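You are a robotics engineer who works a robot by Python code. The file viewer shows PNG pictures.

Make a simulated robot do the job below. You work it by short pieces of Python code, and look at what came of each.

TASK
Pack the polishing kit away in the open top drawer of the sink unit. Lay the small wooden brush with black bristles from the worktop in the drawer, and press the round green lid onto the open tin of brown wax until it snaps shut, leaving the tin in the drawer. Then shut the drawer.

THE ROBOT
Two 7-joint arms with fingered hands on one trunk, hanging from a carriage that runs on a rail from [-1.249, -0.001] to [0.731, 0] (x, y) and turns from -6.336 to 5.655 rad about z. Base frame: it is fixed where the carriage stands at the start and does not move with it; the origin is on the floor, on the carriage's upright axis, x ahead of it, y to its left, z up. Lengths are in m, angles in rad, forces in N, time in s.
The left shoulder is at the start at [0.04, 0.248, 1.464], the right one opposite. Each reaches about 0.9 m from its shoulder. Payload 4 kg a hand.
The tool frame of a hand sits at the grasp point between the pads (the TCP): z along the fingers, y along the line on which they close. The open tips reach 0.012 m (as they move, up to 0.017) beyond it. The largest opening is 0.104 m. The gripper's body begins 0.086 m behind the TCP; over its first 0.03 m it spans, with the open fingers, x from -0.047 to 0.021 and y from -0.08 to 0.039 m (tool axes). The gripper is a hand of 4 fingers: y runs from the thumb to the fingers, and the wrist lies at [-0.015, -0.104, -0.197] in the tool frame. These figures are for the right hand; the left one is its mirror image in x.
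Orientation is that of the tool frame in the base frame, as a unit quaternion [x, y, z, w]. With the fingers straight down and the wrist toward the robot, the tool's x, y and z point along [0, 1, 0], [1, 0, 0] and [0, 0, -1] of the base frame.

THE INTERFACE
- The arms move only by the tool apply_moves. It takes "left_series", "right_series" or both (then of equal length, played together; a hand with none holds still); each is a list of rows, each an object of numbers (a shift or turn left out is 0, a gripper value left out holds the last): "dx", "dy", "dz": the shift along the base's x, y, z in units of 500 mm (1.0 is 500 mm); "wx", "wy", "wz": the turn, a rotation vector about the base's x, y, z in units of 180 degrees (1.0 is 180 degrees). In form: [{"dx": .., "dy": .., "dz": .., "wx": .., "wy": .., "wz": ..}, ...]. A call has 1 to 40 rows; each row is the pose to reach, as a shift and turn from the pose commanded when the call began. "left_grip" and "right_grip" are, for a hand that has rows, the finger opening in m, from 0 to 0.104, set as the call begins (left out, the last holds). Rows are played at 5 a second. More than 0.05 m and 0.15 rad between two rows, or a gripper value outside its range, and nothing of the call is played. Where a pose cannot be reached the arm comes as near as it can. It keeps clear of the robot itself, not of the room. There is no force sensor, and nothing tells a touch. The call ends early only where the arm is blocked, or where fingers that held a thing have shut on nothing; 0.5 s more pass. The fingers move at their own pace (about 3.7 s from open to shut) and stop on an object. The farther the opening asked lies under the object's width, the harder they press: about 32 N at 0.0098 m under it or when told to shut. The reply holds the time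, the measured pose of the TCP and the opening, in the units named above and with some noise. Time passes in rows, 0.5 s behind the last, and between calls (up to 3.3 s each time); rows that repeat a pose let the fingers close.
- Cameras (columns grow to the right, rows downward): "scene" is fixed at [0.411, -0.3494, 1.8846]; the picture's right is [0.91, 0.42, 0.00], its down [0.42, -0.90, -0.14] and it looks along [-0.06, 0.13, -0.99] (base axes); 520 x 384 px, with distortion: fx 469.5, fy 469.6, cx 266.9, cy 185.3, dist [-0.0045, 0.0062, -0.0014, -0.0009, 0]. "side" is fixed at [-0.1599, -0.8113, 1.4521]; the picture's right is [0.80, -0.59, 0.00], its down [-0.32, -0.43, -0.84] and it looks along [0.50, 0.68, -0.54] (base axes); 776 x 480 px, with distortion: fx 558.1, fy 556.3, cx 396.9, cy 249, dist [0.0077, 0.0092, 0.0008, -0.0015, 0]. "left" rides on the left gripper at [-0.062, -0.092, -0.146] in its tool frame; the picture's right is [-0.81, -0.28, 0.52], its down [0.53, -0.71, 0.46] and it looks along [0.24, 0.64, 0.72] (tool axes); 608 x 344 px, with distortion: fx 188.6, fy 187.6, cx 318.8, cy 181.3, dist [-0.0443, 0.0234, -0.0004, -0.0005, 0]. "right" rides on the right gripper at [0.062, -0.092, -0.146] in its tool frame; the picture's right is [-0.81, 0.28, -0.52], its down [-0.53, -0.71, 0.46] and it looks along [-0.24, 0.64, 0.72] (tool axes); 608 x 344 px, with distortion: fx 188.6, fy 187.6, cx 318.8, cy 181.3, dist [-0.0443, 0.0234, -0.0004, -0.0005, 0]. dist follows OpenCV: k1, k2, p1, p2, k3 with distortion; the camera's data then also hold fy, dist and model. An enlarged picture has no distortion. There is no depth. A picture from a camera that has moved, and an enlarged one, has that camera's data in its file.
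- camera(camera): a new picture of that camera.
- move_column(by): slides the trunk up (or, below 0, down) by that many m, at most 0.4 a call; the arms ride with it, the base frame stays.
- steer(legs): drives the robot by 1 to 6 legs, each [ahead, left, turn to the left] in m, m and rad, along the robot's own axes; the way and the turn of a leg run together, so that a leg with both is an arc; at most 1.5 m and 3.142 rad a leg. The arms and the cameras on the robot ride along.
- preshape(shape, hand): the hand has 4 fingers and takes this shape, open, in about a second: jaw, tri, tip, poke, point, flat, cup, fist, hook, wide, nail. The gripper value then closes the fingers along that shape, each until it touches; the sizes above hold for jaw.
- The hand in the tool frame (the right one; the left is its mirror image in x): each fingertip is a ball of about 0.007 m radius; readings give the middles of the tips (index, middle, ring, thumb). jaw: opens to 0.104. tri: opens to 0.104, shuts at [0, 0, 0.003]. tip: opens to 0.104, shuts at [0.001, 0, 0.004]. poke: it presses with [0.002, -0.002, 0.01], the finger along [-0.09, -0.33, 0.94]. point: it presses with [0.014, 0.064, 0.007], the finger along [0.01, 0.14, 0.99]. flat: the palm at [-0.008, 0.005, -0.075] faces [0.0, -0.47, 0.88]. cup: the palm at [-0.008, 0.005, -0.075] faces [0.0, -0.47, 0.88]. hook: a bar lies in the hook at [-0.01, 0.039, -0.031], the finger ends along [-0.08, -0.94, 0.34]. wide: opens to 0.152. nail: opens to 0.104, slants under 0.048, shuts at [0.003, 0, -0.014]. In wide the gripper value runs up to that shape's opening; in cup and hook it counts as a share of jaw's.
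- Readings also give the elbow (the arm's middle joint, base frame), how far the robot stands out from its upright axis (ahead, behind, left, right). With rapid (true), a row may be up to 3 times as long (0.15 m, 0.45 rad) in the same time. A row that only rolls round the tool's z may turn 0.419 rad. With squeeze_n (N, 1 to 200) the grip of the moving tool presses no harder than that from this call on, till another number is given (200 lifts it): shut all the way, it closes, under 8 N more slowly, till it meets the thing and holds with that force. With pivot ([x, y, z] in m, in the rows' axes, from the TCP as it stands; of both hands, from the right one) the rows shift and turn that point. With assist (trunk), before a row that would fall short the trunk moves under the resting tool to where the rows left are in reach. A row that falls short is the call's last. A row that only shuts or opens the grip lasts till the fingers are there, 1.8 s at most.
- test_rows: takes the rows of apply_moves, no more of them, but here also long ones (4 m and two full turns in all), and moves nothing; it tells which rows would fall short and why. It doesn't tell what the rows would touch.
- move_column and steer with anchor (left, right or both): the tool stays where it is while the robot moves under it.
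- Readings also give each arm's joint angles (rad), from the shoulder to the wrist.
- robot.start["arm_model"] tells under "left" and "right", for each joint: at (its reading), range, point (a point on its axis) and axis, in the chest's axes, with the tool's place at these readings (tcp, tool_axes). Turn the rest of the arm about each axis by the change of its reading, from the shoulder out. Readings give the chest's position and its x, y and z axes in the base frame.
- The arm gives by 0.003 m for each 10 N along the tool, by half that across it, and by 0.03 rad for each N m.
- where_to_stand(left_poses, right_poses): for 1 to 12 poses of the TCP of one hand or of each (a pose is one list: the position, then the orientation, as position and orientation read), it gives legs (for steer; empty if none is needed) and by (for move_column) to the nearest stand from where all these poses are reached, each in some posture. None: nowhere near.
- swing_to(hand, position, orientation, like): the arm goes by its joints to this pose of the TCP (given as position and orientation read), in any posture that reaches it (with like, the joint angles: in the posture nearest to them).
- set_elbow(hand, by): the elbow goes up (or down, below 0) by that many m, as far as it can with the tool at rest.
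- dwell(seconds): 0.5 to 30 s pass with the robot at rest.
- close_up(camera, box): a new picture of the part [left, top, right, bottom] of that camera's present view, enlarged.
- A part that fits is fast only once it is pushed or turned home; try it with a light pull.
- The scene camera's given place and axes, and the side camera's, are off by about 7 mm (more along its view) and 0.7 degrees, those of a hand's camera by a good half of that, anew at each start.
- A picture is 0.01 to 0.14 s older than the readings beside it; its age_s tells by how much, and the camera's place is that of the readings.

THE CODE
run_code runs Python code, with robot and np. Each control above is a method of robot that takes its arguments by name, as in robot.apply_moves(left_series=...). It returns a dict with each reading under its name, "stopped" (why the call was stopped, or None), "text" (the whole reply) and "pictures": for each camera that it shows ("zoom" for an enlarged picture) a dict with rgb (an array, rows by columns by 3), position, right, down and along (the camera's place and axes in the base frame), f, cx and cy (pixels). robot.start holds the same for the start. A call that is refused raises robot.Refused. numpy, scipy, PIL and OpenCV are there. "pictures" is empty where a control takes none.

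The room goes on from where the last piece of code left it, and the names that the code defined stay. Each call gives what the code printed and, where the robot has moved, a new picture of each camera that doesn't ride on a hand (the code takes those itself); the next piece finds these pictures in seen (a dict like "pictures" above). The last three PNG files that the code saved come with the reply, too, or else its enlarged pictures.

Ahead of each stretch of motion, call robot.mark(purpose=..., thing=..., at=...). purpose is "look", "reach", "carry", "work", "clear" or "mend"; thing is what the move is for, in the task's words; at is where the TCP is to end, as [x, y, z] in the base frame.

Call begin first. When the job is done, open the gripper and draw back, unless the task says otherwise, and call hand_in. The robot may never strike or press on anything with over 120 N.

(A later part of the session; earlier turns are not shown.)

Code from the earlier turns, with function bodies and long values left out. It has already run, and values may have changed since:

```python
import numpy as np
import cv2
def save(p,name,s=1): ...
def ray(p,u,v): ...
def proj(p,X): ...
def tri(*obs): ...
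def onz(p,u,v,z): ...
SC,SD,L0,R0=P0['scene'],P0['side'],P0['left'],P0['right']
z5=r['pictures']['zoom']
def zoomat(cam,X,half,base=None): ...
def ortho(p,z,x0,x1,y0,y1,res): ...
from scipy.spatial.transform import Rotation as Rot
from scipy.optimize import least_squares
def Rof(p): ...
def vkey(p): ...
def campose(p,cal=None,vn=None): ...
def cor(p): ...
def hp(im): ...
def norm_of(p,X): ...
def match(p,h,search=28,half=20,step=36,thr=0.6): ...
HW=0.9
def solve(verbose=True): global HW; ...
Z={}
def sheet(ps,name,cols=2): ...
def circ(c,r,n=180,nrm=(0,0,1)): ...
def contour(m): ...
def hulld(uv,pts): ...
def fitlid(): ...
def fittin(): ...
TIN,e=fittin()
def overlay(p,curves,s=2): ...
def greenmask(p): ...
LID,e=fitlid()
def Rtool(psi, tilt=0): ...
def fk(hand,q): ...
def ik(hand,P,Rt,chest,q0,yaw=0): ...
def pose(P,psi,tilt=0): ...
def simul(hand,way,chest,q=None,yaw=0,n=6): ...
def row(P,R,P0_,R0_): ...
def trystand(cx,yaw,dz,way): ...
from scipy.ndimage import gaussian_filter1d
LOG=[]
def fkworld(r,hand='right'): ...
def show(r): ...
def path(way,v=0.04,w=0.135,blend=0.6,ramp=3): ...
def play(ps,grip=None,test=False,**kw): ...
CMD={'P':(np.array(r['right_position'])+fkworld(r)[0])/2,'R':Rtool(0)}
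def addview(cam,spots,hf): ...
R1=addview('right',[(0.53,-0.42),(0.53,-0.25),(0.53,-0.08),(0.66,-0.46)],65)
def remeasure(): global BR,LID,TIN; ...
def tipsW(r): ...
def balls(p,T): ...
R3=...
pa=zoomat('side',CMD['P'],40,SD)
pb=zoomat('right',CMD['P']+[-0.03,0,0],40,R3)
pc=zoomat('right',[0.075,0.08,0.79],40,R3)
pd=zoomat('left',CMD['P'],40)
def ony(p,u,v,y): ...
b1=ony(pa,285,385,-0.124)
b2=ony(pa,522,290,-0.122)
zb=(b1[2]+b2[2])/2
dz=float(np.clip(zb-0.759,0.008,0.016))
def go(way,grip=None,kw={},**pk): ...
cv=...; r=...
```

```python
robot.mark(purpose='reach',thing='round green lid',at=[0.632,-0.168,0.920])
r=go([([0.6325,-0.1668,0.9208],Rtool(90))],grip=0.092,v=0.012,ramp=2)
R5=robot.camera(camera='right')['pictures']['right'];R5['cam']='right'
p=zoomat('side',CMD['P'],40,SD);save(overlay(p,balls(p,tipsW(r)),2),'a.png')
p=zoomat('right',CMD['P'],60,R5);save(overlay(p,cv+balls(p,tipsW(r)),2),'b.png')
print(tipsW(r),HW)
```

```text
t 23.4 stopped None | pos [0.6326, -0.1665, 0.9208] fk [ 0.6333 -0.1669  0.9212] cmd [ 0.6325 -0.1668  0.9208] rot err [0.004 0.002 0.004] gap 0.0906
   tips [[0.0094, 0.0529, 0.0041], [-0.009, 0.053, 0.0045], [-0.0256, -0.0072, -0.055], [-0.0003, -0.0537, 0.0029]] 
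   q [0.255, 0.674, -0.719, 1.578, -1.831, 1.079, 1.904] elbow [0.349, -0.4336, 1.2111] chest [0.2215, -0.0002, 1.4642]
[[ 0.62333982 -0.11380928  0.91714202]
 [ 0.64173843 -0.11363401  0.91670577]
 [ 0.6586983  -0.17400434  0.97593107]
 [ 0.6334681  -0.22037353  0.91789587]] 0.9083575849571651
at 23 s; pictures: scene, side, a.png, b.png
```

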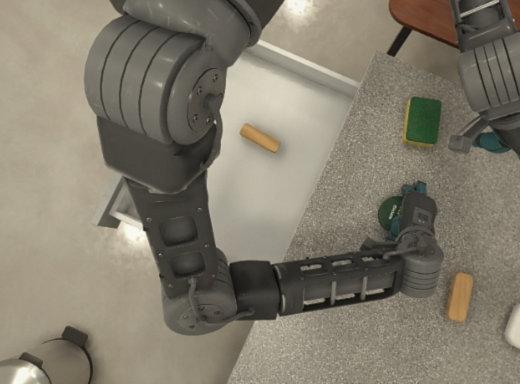

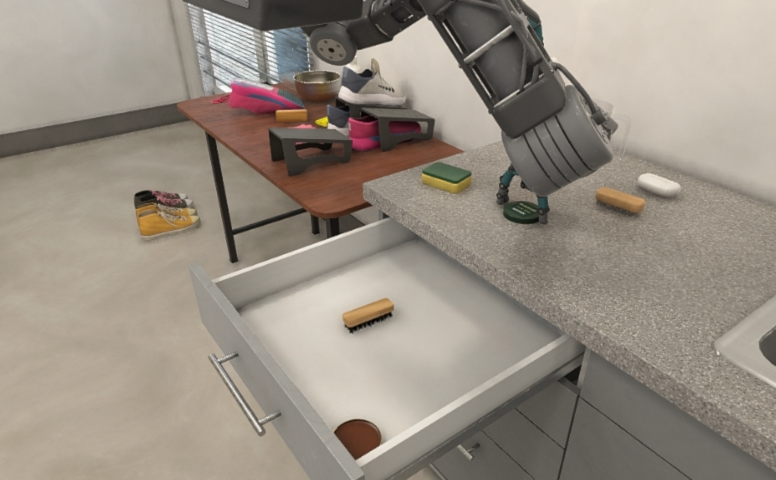

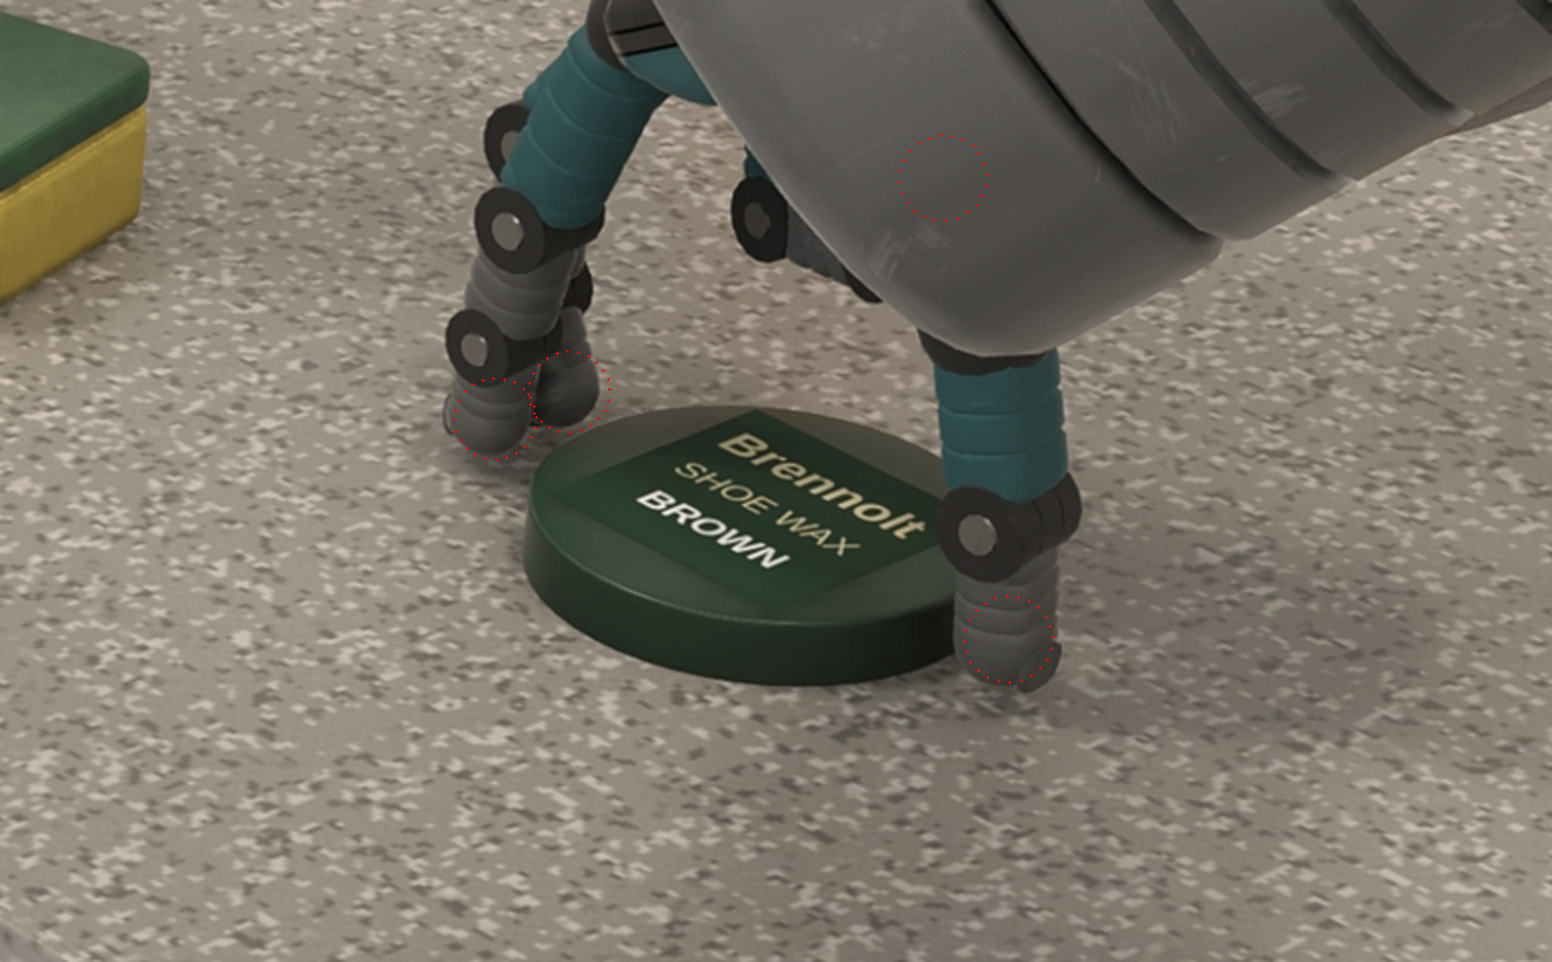

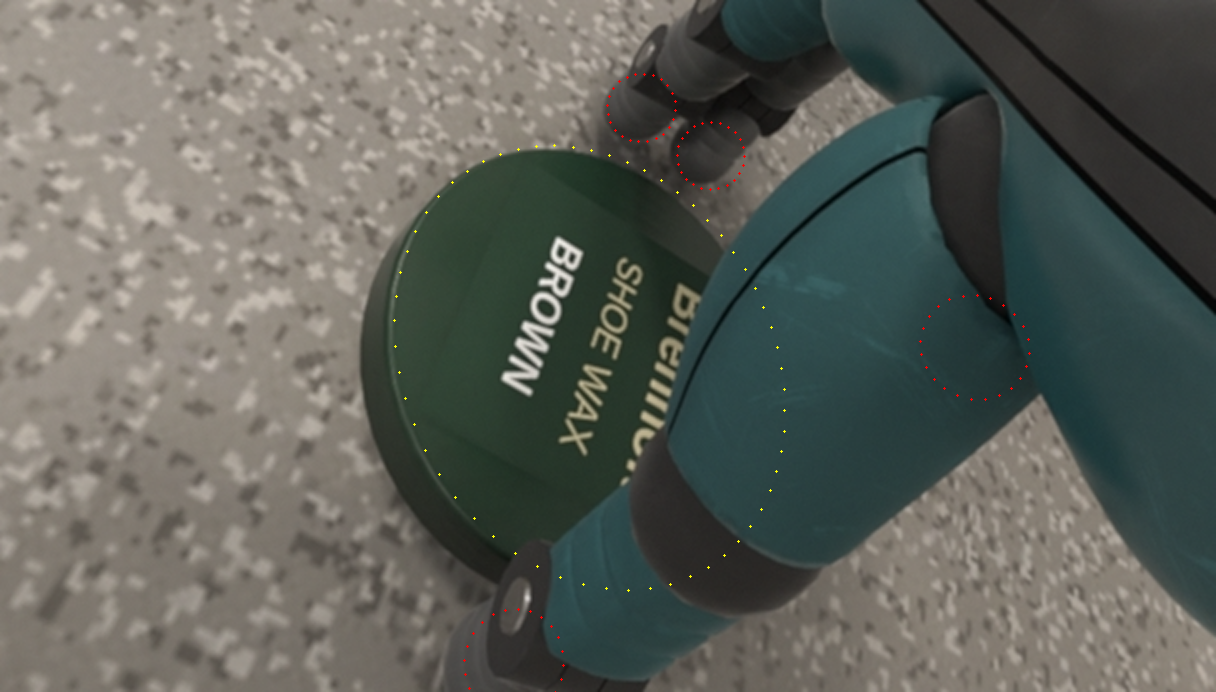

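```python
R5=addview('right',[(0.52,-0.25),(0.52,-0.12),(0.58,-0.26),(0.55,-0.02)],70)
Pg=CMD['P']+[-0.0005,-0.0008,-0.0014]
r=play([(Pg,Rtool(90))]*5,grip=0.0,squeeze_n=10)
R6=robot.camera(camera='right')['pictures']['right'];R6['cam']='right'
p=zoomat('side',CMD['P'],40,SD);save(overlay(p,cv+balls(p,tipsW(r)),2),'a.png')
p=zoomat('right',CMD['P'],60,R6);save(overlay(p,cv+balls(p,tipsW(r)),2),'b.png');Z['held0']=p;Z['held0_r']=r
```

```text
right [3, 36, 4, 34]
t 24.6 stopped None | pos [0.6331, -0.167, 0.9222] fk [ 0.6342 -0.1672  0.9206] cmd [ 0.632  -0.1676  0.9194] rot err [ 0.008 -0.004  0.002] gap 0.0771
   tips [[0.0096, 0.0461, 0.0041], [-0.0079, 0.0469, 0.0035], [-0.0256, -0.0072, -0.055], [-0.0012, -0.0464, 0.0024]] 
   q [0.253, 0.674, -0.717, 1.576, -1.829, 1.075, 1.899] elbow [0.349, -0.4336, 1.2111] chest [0.2217, -0.0001, 1.4641]
at 25 s; pictures: scene, side, a.png, b.png
```

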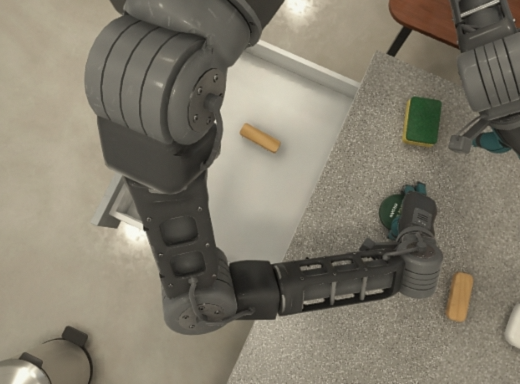

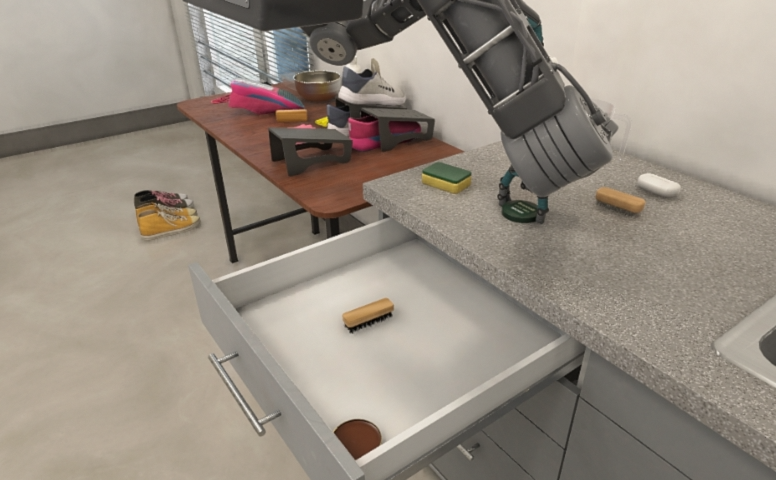

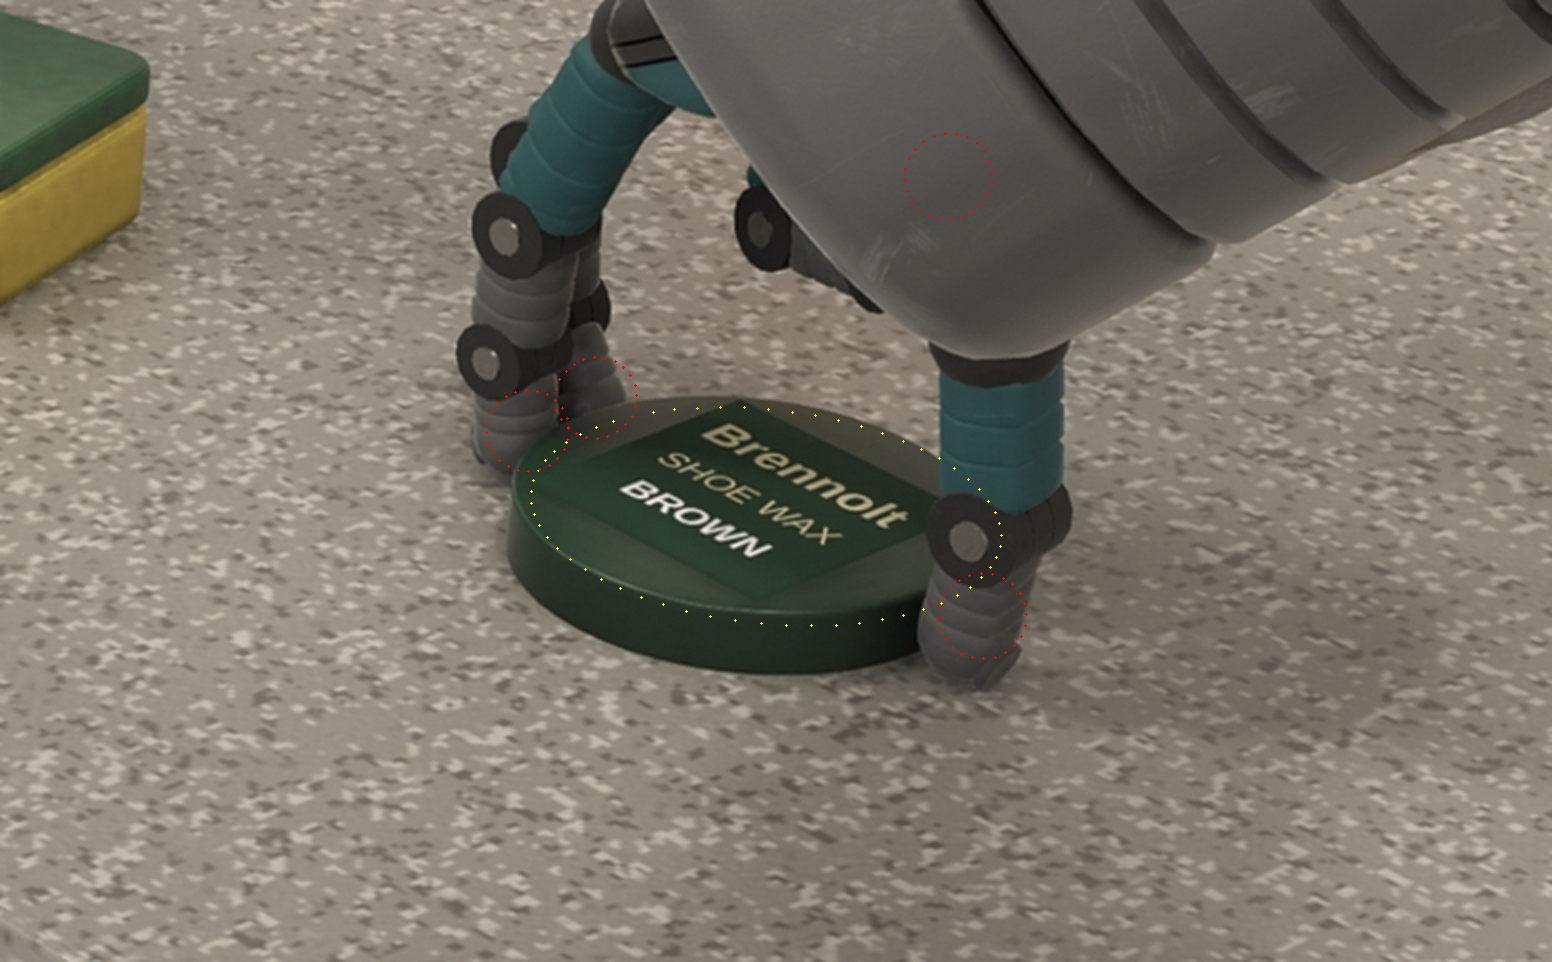

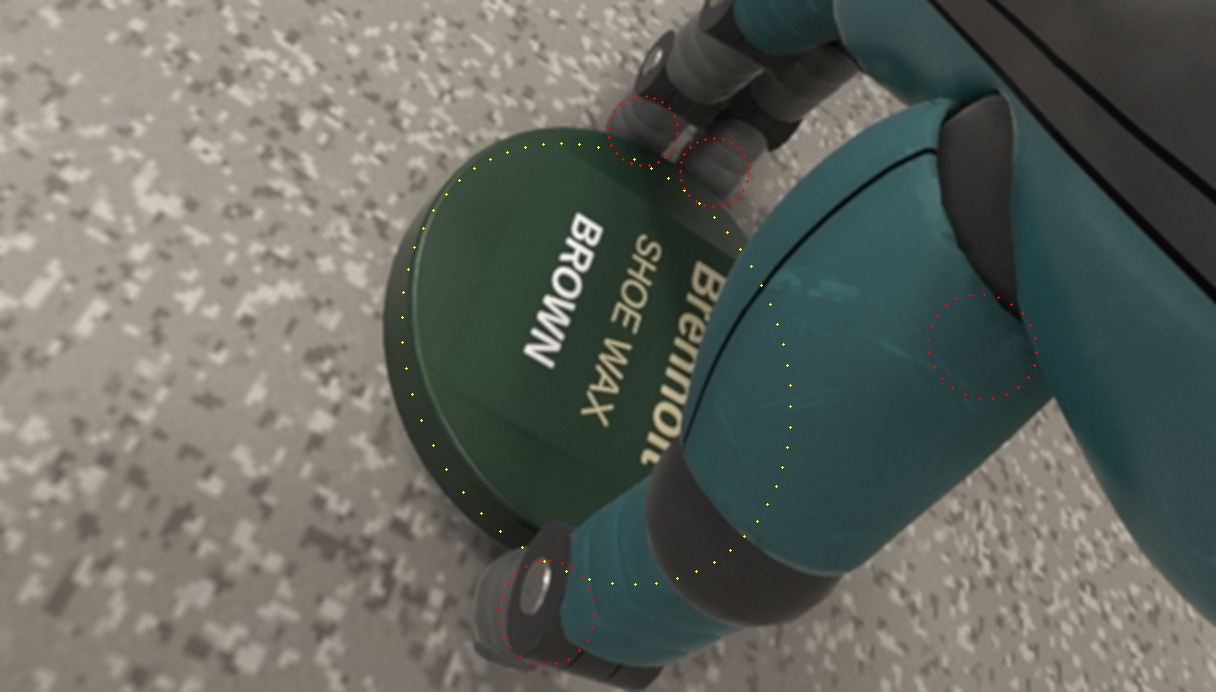

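```python
robot.mark(purpose='carry',thing='round green lid',at=[0.115,-0.343,0.785])
r=go([(CMD['P']+[0,0,0.04],Rtool(90)),([0.56,-0.25,0.97],Rtool(90))],v=0.025,blend=0.6)
R7=addview('right',[(0.5,-0.35),(0.5,-0.15),(0.58,-0.36),(0.55,-0.02)],70)
solve(False);remeasure()
# lid-top template from the start picture
TR=0.0002
TP=ortho(cor(Z['lid_sc']),HW+LID[2],LID[0]-0.04,LID[0]+0.04,LID[1]-0.04,LID[1]+0.04,TR)
TG=cv2.GaussianBlur(cv2.cvtColor(TP,cv2.COLOR_RGB2GRAY).astype(np.float32),(0,0),1.0)
from scipy.ndimage import map_coordinates
vv,uu=np.mgrid[0:TG.shape[0]:2,0:TG.shape[1]:2];LX=np.stack([uu.ravel()*TR-0.04,0.04-vv.ravel()*TR,0*uu.ravel()],1);LV=TG[vv,uu].ravel()
near=cv2.dilate((TG>130).astype(np.uint8),np.ones((13,13)))[vv,uu].ravel().astype(bool)&(np.linalg.norm(LX,axis=1)<0.033)
LX,LV=LX[near],LV[near]
pa=zoomat('side',CMD['P'],40,SD);pb=zoomat('right',CMD['P'],50,R7);pc=zoomat('scene',CMD['P'],32,SC);pd=zoomat('left',CMD['P'],40)
sheet([pa,pb,pc,pd],'a.png');save(TP,'b.png')
```

```text
t 26.6 stopped None | pos [0.5596, -0.2496, 0.9707] fk [ 0.5604 -0.2496  0.9697] cmd [ 0.56 -0.25  0.97] rot err [0.    0.    0.002] gap 0.0748
   tips [[0.0085, 0.0463, 0.0034], [-0.0091, 0.0451, 0.0042], [-0.0251, -0.0053, -0.0647], [0.0002, -0.0442, 0.0028]] 
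   q [-0.005, 1.03, -0.562, 1.892, -1.649, 1.004, 1.878] elbow [0.2838, -0.5159, 1.2819] chest [0.2214, -0.0003, 1.4641]
right [13, 36, 19, 33]
lid [ 0.6315 -0.1686  0.0111  0.0389] 1.6011718326644495 tin [ 0.115  -0.3427  0.7766  0.0373] 1.238367360280569
brush [ 0.70565 -0.3238   0.9399 ] 28.140417166058587
a.png cell 776 481
at 27 s; pictures: scene, side, a.png, b.png
```

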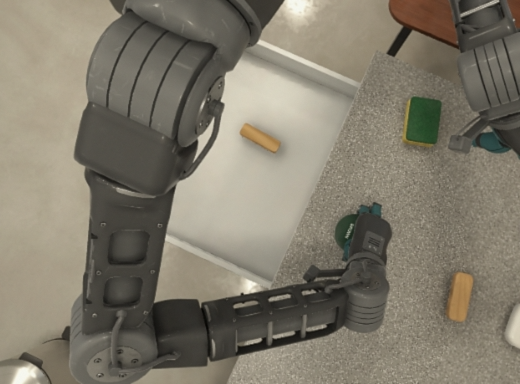

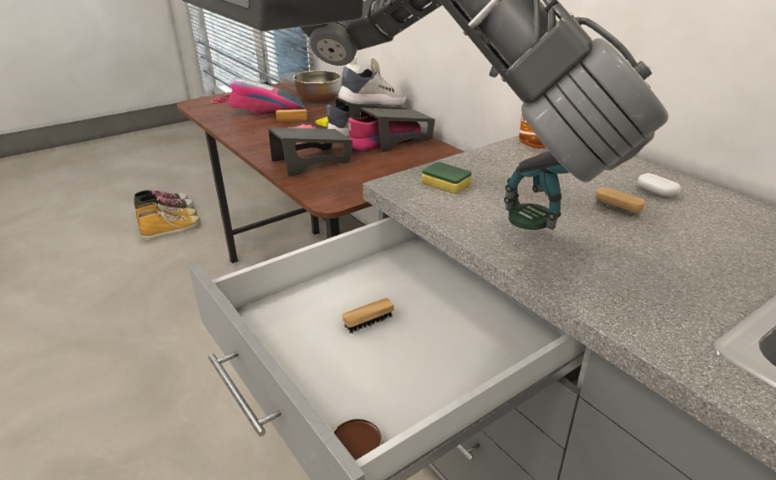

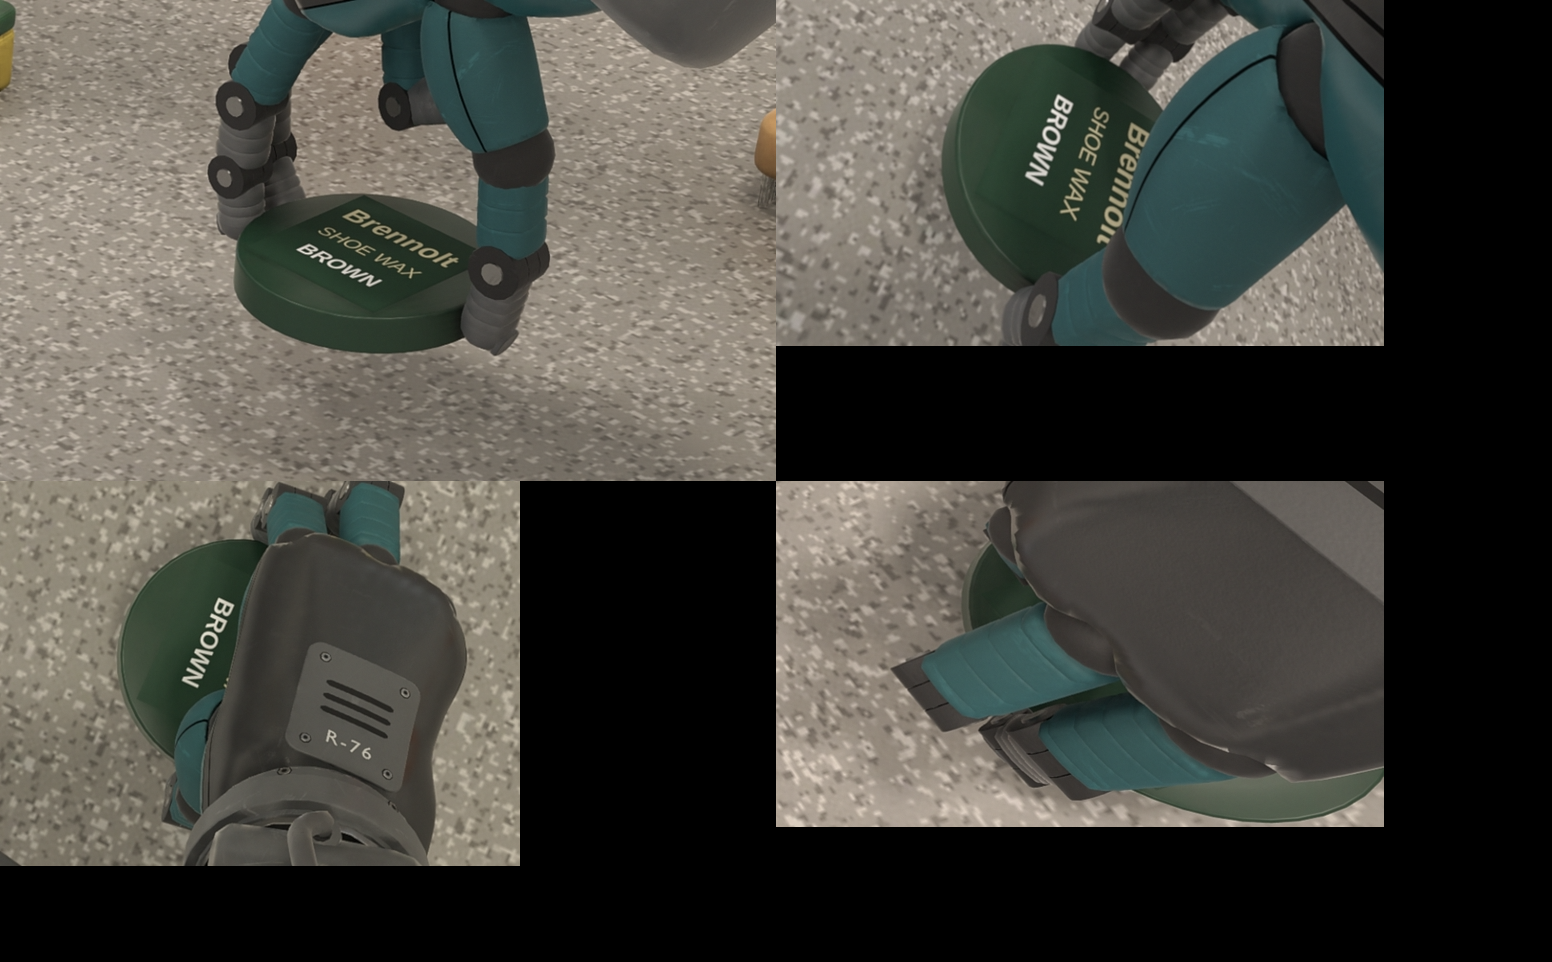

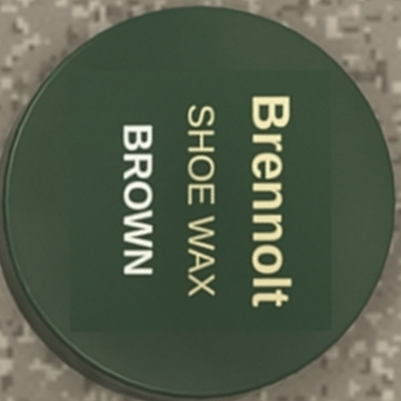

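```python
def pj(q,X):
    c=(X-q['position'])@Rof(q);return c[:,:2]/c[:,2:]*q['f']+[q['cx'],q['cy']]
def lidpose(views,x0,sig=(6,3,1.5,0.6),prior=None):
    x=np.array(x0,float)
    for sg in sig:
        D=[]
        for p,sel in views:
            q=cor(p);mmpx=np.linalg.norm(q['position']-x[:3])/q['f']
            g=cv2.GaussianBlur(p['rgb'][...,0].astype(np.float32),(0,0),sg)
            T=cv2.GaussianBlur(TP[...,0].astype(np.float32),(0,0),sg*mmpx/TR)
            X=LX[sel];t=map_coordinates(T,[(0.04-X[:,1])/TR,(X[:,0]+0.04)/TR],order=1);D.append((q,g,X,(t-t.mean())/t.std()))
        def f(x):
            R=Rot.from_rotvec(x[3:]).as_matrix();o=[]
            for q,g,X,t in D:
                uv=pj(q,X@R.T+x[:3]);a=map_coordinates(g,[uv[:,1],uv[:,0]],order=1,mode='nearest');o.append((a-a.mean())/(a.std()+1e-6)-t)
            if sg>2: o.append((x-x0)*[300,300,3000,100,100,30])
            if prior is not None: o.append(prior(x))
            return np.concatenate(o)
        s=least_squares(f,x,x_scale=[.001]*3+[.03]*3,diff_step=None);x=s.x
    return x,s.fun.std()
ALL=np.ones(len(LX),bool);TWO=LX[:,0]<0.007;ONE=LX[:,0]<-0.007
x,e=lidpose([(pa,ALL),(pb,TWO),(pc,ONE)],np.r_[CMD['P']+[0,0.001,0],0,0,0]);print(x[:3].round(4),np.degrees(x[3:]).round(2),e)
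x1,e=lidpose([(pb,TWO)],x);print('hand only',x1[:3].round(4),np.degrees(x1[3:]).round(2),e)
x1,e=lidpose([(pa,ALL),(pc,ONE)],x);print('fixed only',x1[:3].round(4),np.degrees(x1[3:]).round(2),e)
def lidcurves(x):
    n=Rot.from_rotvec(x[3:]).apply([0,0,1]);return [(circ(x[:3],LID[3],60,n),(255,255,0)),(circ(x[:3]-n*LID[2],LID[3],60,n),(255,0,0))]
sheet([overlay(p,lidcurves(x),1) for p in (pa,pb,pc,pd)],'a.png')
oc,Rc=campose(pb);LIDCAM=(Rc.T@(x[:3]-oc),Rot.from_matrix(Rc.T)*Rot.from_rotvec(x[3:]));print(LIDCAM[0]);Z['held1']=pb
```

```text
[ 0.5588 -0.2465  0.9693] [-1.01 -1.87 -0.63] 0.47049466
hand only [ 0.559  -0.246   0.9691] [-0.77 -1.9  -0.61] 0.21417038
fixed only [ 0.5586 -0.2467  0.9694] [-1.03 -2.04 -0.58] 0.31972957
a.png cell 776 481
[0.00124155 0.03217913 0.18544644]
at 27 s; pictures: a.png
```

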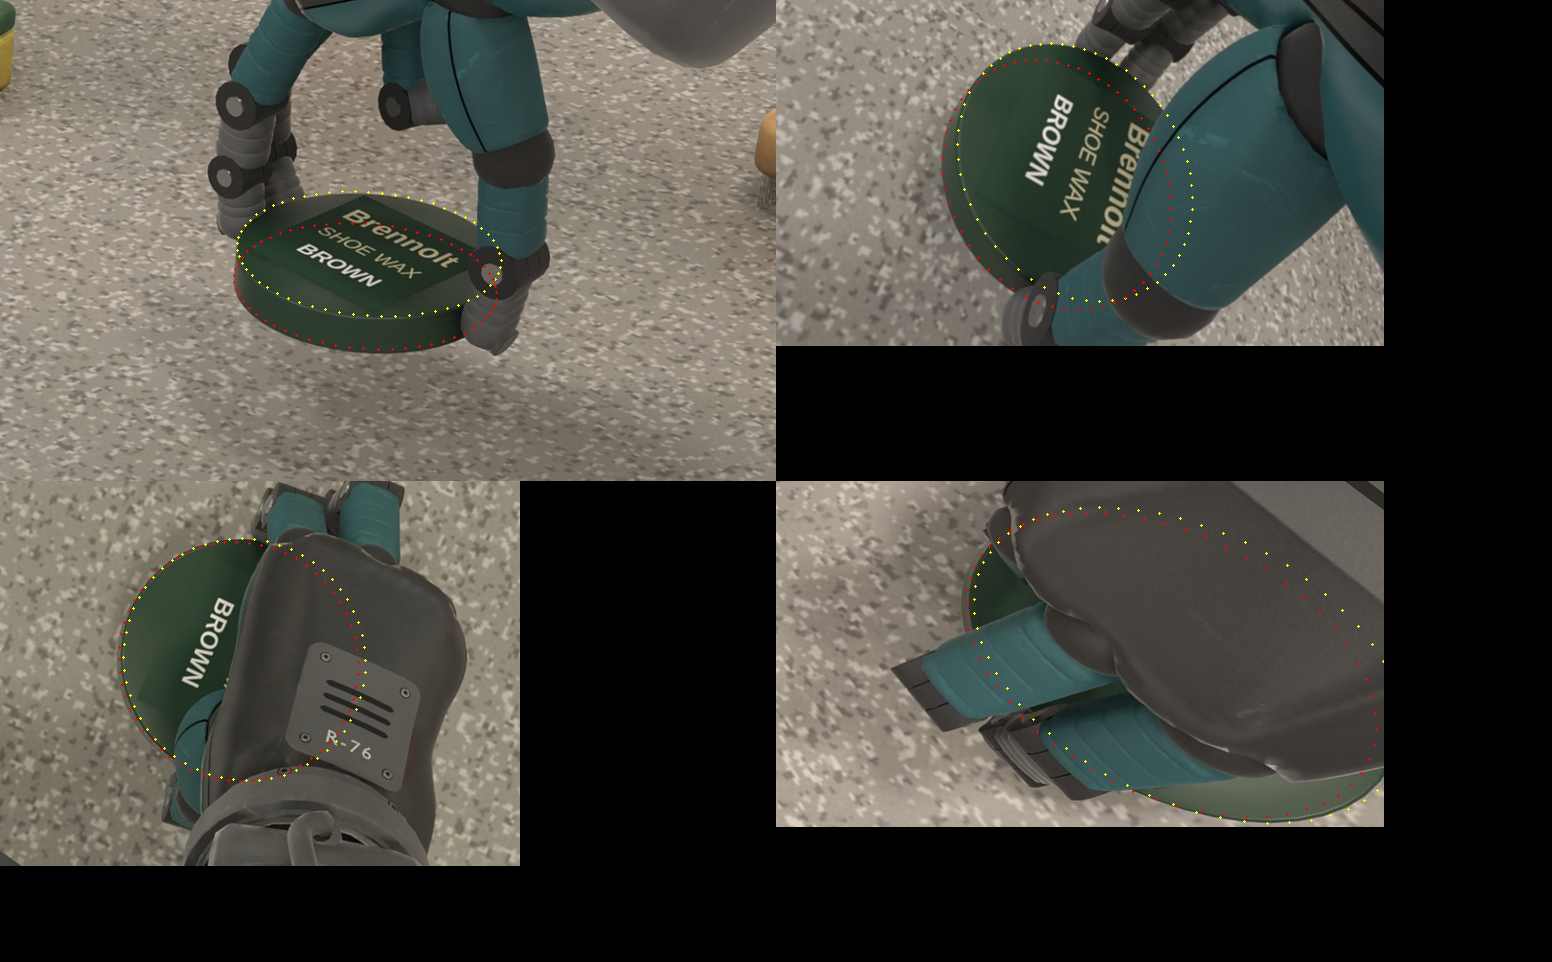

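```python
robot.mark(purpose='carry',thing='round green lid',at=[0.116,-0.346,0.785])
c0=np.array(LOG[-1]['chest position'])
r=robot.steer(legs=[[-0.32,0,0]]);CMD['P']=CMD['P']+np.array(r['chest position'])-c0;show(r);print(r['chest axes'])
RL=Rot.from_rotvec(np.radians([1.0,1.9,0]))*Rtool(90)
r=go([([0.135,-0.338,0.91],RL),([0.119,-0.345,0.855],RL)],v=0.028,blend=0.8)
R8=robot.camera(camera='right')['pictures']['right'];R8['cam']='right'
pa=zoomat('side',[0.115,-0.343,0.81],60,SD);pb=zoomat('right',CMD['P']-[0,0,0.03],55,R8);pc=zoomat('scene',[0.115,-0.343,0.81],36,SC)
tc=[(circ(TIN[:3],TIN[3],60),(0,255,255))]
sheet([overlay(p,tc,1) for p in (pa,pb,pc,R8)],'a.png')
```

```text
t 28.9 stopped None | pos [0.2425, -0.2486, 0.9704] fk [ 0.2424 -0.2489  0.9711] cmd [ 0.2411 -0.249   0.971 ] rot err [0.    0.002 0.004] gap 0.074
   tips [[0.0072, 0.0459, 0.0038], [-0.0091, 0.0451, 0.0042], [-0.025, -0.0045, -0.0658], [0.0002, -0.0442, 0.0028]] 
   q [-0.003, 1.03, -0.562, 1.892, -1.651, 1.005, 1.88] elbow [-0.0326, -0.5165, 1.2833] chest [-0.0975, 0.0007, 1.4651]
[[1.0, -0.0012, -0.0001], [0.0012, 1.0, 0.0], [0.0001, 0.0, 1.0]]
t 31.4 stopped None | pos [0.1191, -0.3437, 0.8542] fk [ 0.1199 -0.3445  0.8542] cmd [ 0.119 -0.345  0.855] rot err [0.001 0.003 0.002] gap 0.0746
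   tips [[0.0095, 0.0453, 0.0049], [-0.0076, 0.0454, 0.0039], [-0.025, -0.0045, -0.0658], [-0.0007, -0.0442, 0.0024]] 
   q [-0.358, 1.093, -0.517, 1.649, -1.367, 0.798, 1.33] elbow [-0.0898, -0.5274, 1.3025] chest [-0.098, 0.0007, 1.4651]
a.png cell 776 481
at 31 s; pictures: scene, side, a.png
```

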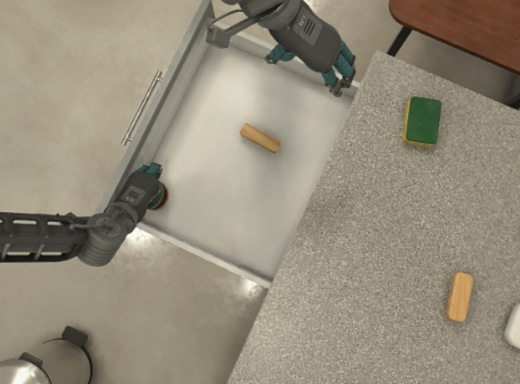

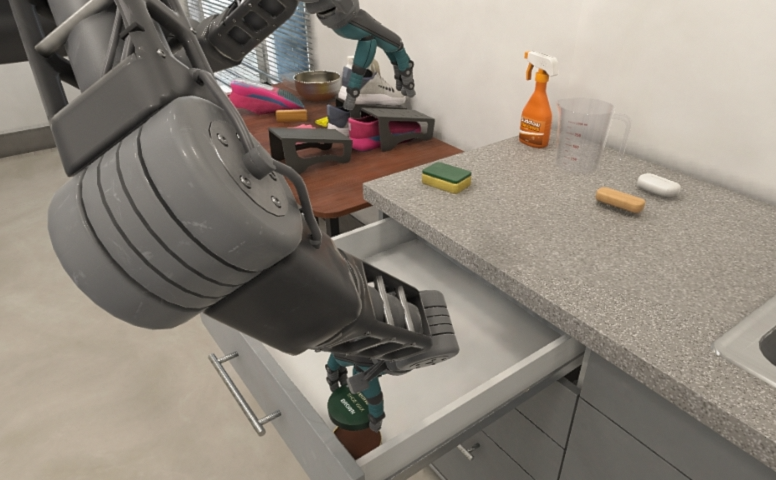

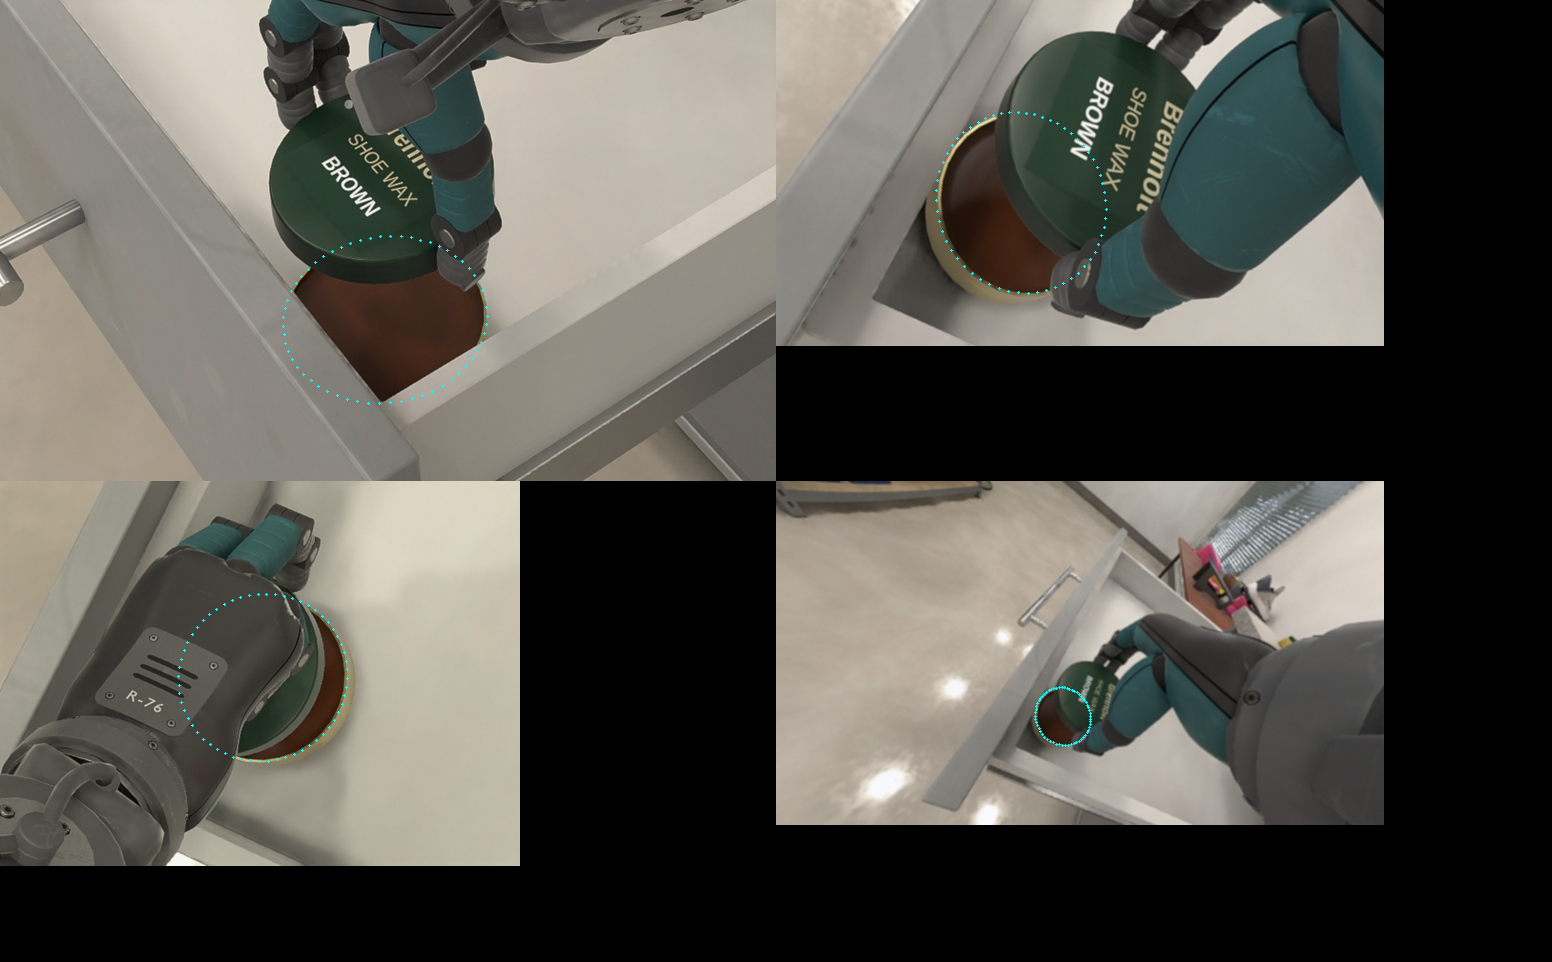

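```python
def rimpts(p,c,rad,win=0.0025):
    q=cor(p);a=cv2.GaussianBlur(p['rgb'],(0,0),0.6).astype(float);out=[]
    for th in np.linspace(0,2*np.pi,120,endpoint=False):
        rr=np.linspace(rad-win,rad+win,51);uv=pj(q,np.array(c)+np.outer(rr,[np.cos(th),np.sin(th),0]))
        v=np.stack([map_coordinates(a[...,k],[uv[:,1],uv[:,0]],order=1) for k in range(3)],1)
        if not (v[3,0]>1.25*v[3,1] and v[3,1]<85): continue
        g=np.gradient(gaussian_filter1d(v[:,1],1.5));i=g.argmax()
        if i<4 or i>44: continue
        o=v[i+5]
        if o[0]>o[1]>o[2]*1.2 and o[1]>80: out.append(uv[i])
    return np.array(out).reshape(-1,2)
def fittin2(ps,x0):
    D=[(cor(p),rimpts(p,x0[:3],x0[3])) for p in ps]
    s=least_squares(lambda x:np.concatenate([hulld(pj(q,circ(x[:3],x[3])),c) for q,c in D]),x0,x_scale=0.001,loss='soft_l1');return s.x.round(4),s.fun.std().round(2),[len(c) for _,c in D]
x0=np.r_[TIN[:3],0.0362]
print(fittin2([Z['tin_sc'],Z['tin_sd']],x0));T2=fittin2([Z['tin_sc'],Z['tin_sd'],Z['tin_r1']],x0);print(T2);print(fittin2([Z['tin_sc'],Z['tin_sd'],Z['tin_r1'],pb],x0));T2=T2[0]
def lidinit(pb):
    oc,Rc=campose(pb);return np.r_[oc+Rc@LIDCAM[0],(Rot.from_matrix(Rc)*LIDCAM[1]).as_rotvec()]
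def pr(n,x,e): print(n,x[:3].round(4),np.degrees(x[3:]).round(2),round(float(e),2))
pa=zoomat('side',[0.115,-0.343,0.835],40,SD)
xh,e=lidpose([(pb,TWO)],lidinit(pb));pr('hand',xh,e);oc,Rc=campose(pb);print('in cam',Rc.T@(xh[:3]-oc),LIDCAM[0])
x,e=lidpose([(pa,TWO),(pb,TWO)],xh);pr('both',x,e)
xs,e=lidpose([(pa,TWO)],x,sig=(1.5,0.6),prior=lambda y:(y[2:3]-x[2])*1e5);pr('side',xs,e)
c=rimpts(pb,T2[:3],T2[3]);q=cor(pb);s=least_squares(lambda y:hulld(pj(q,circ([y[0],y[1],T2[2]],T2[3])),c),T2[:2],x_scale=0.001,loss='soft_l1');print('tin from hand cam',s.x.round(4))
tc=[(circ(T2[:3],T2[3],60),(0,255,255))]
sheet([overlay(p,tc+lidcurves(x),1) for p in (pa,pb,pc)],'a.png')
```

```text
(array([ 0.1148, -0.343 ,  0.7772,  0.0364]), np.float64(0.3), [75, 58])
(array([ 0.1148, -0.3429,  0.7773,  0.0364]), np.float64(0.3), [75, 58, 112])
(array([ 0.1149, -0.343 ,  0.7774,  0.0363]), np.float64(1.15), [75, 58, 112, 45])
hand [ 0.1186 -0.343   0.8528] [ 0.34 -0.77  0.05] 0.26
in cam [0.00174898 0.03213076 0.18606157] [0.00124155 0.03217913 0.18544644]
both [ 0.1197 -0.339   0.8476] [ 0.77 -1.45  0.15] 0.9
side [ 0.1193 -0.3388  0.8476] [ 0.59 -1.04  0.04] 0.2
tin from hand cam [ 0.1162 -0.3434]
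a.png cell 776 481
at 31 s; pictures: a.png
```

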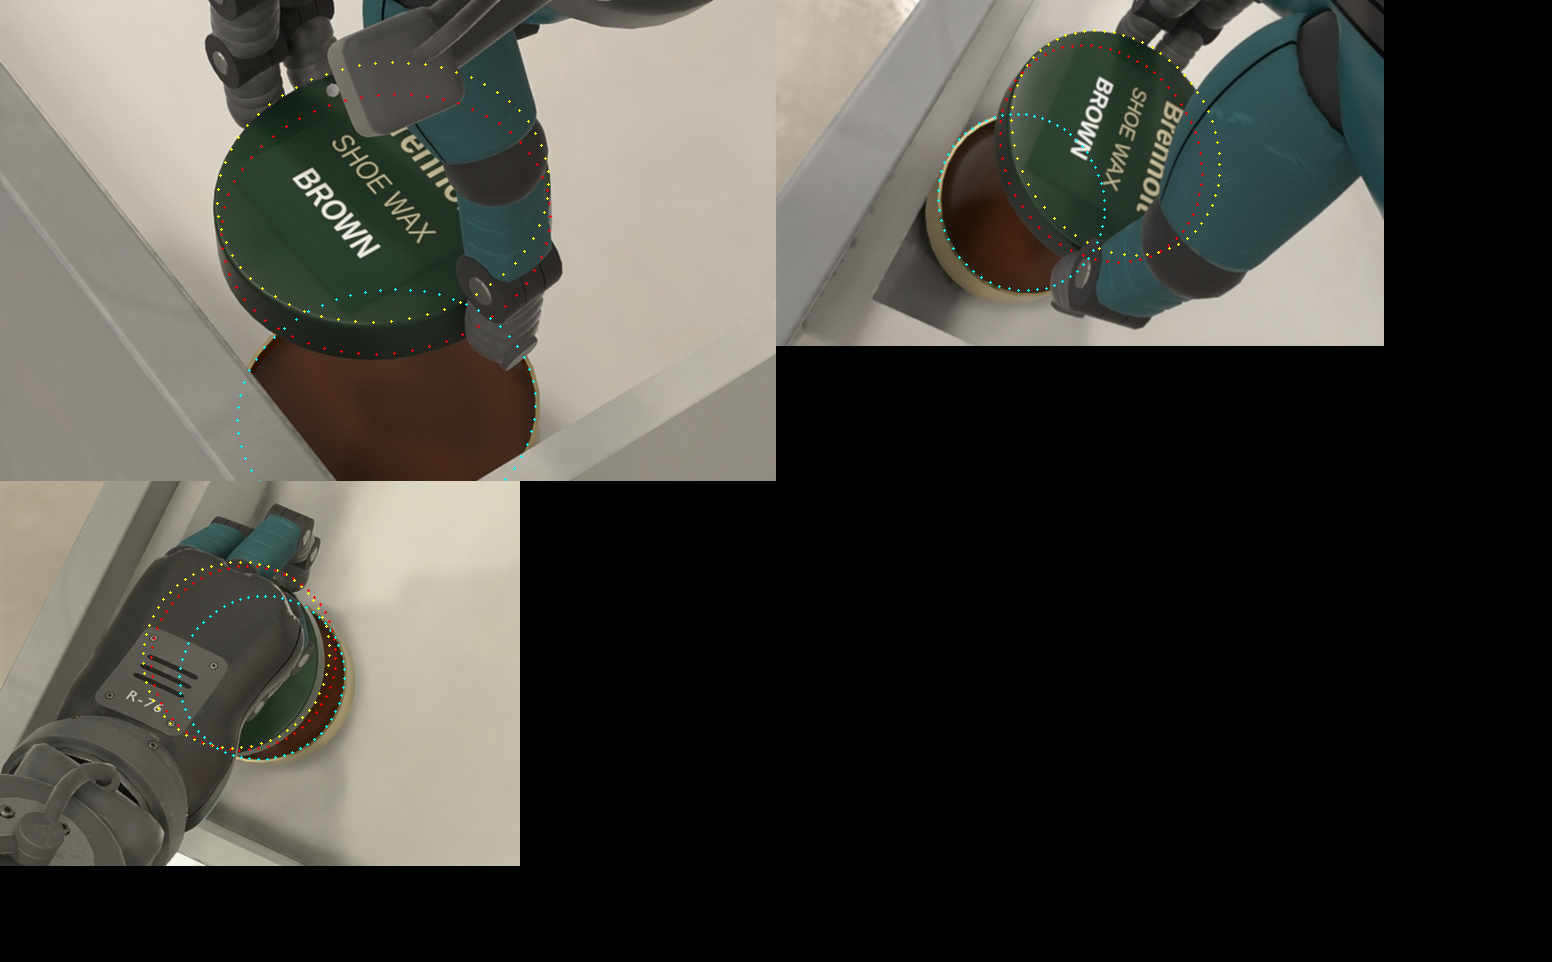

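```python
RL=Rot.from_rotvec(np.radians([-0.4,0.8,0]))*RL
r=go([(CMD['P']+[-0.002,-0.0002,-0.060],RL)],v=0.014,ramp=2)
def look_lid(name='a.png'):
    global pa,pb,pc
    Rr=robot.camera(camera='right')['pictures']['right'];Rr['cam']='right'
    pa=zoomat('side',[0.115,-0.343,0.79],40,SD);pb=zoomat('right',[0.115,-0.343,0.785],50,Rr);pc=zoomat('scene',[0.115,-0.343,0.785],32,SC)
    xh,e=lidpose([(pb,TWO)],lidinit(pb));pr('hand',xh,e);oc,Rc=campose(pb);print('in cam',(Rc.T@(xh[:3]-oc)).round(4))
    xs,e=lidpose([(pa,TWO)],xh,prior=lambda y:(y[2:3]-xh[2])*1e5);pr('side',xs,e)
    for p in (pa,pb,pc):
        c=rimpts(p,T2[:3],T2[3]);q=cor(p)
        if len(c)>8: print('tin from',p['cam'],len(c),least_squares(lambda y:hulld(pj(q,circ([y[0],y[1],T2[2]],T2[3])),c),T2[:2],x_scale=0.001,loss='soft_l1').x.round(4))
    tc=[(circ(T2[:3],0.0373,60),(0,255,255)),(circ(T2[:3]-[0,0,0.019],0.0373,60),(0,0,255))]
    sheet([overlay(pa,tc+lidcurves(xs),1),overlay(pc,tc+lidcurves(xs),1),pa,pc],name);save(overlay(pb,tc+lidcurves(xh),2),'b.png')
    return xh,xs
xh,xs=look_lid()
```

```text
t 33.9 stopped None | pos [0.1184, -0.346, 0.7945] fk [ 0.1179 -0.3466  0.7946] cmd [ 0.117  -0.3452  0.795 ] rot err [0.002 0.003 0.002] gap 0.0741
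   tips [[0.0095, 0.0453, 0.0049], [-0.0076, 0.0454, 0.0039], [-0.025, -0.0045, -0.0658], [-0.0003, -0.0443, 0.0035]] 
   q [-0.244, 0.925, -0.586, 1.408, -1.403, 0.85, 1.22] elbow [-0.0829, -0.4954, 1.2555] chest [-0.098, 0.0007, 1.4651]
hand [ 0.117  -0.344   0.7944] [ 0.07  0.66 -0.16] 0.22
in cam [0.0017 0.0321 0.1859]
side [ 0.1144 -0.3462  0.7944] [-0.42  0.4  -0.37] 0.45
a.png cell 776 481
at 34 s; pictures: scene, side, a.png, b.png
```

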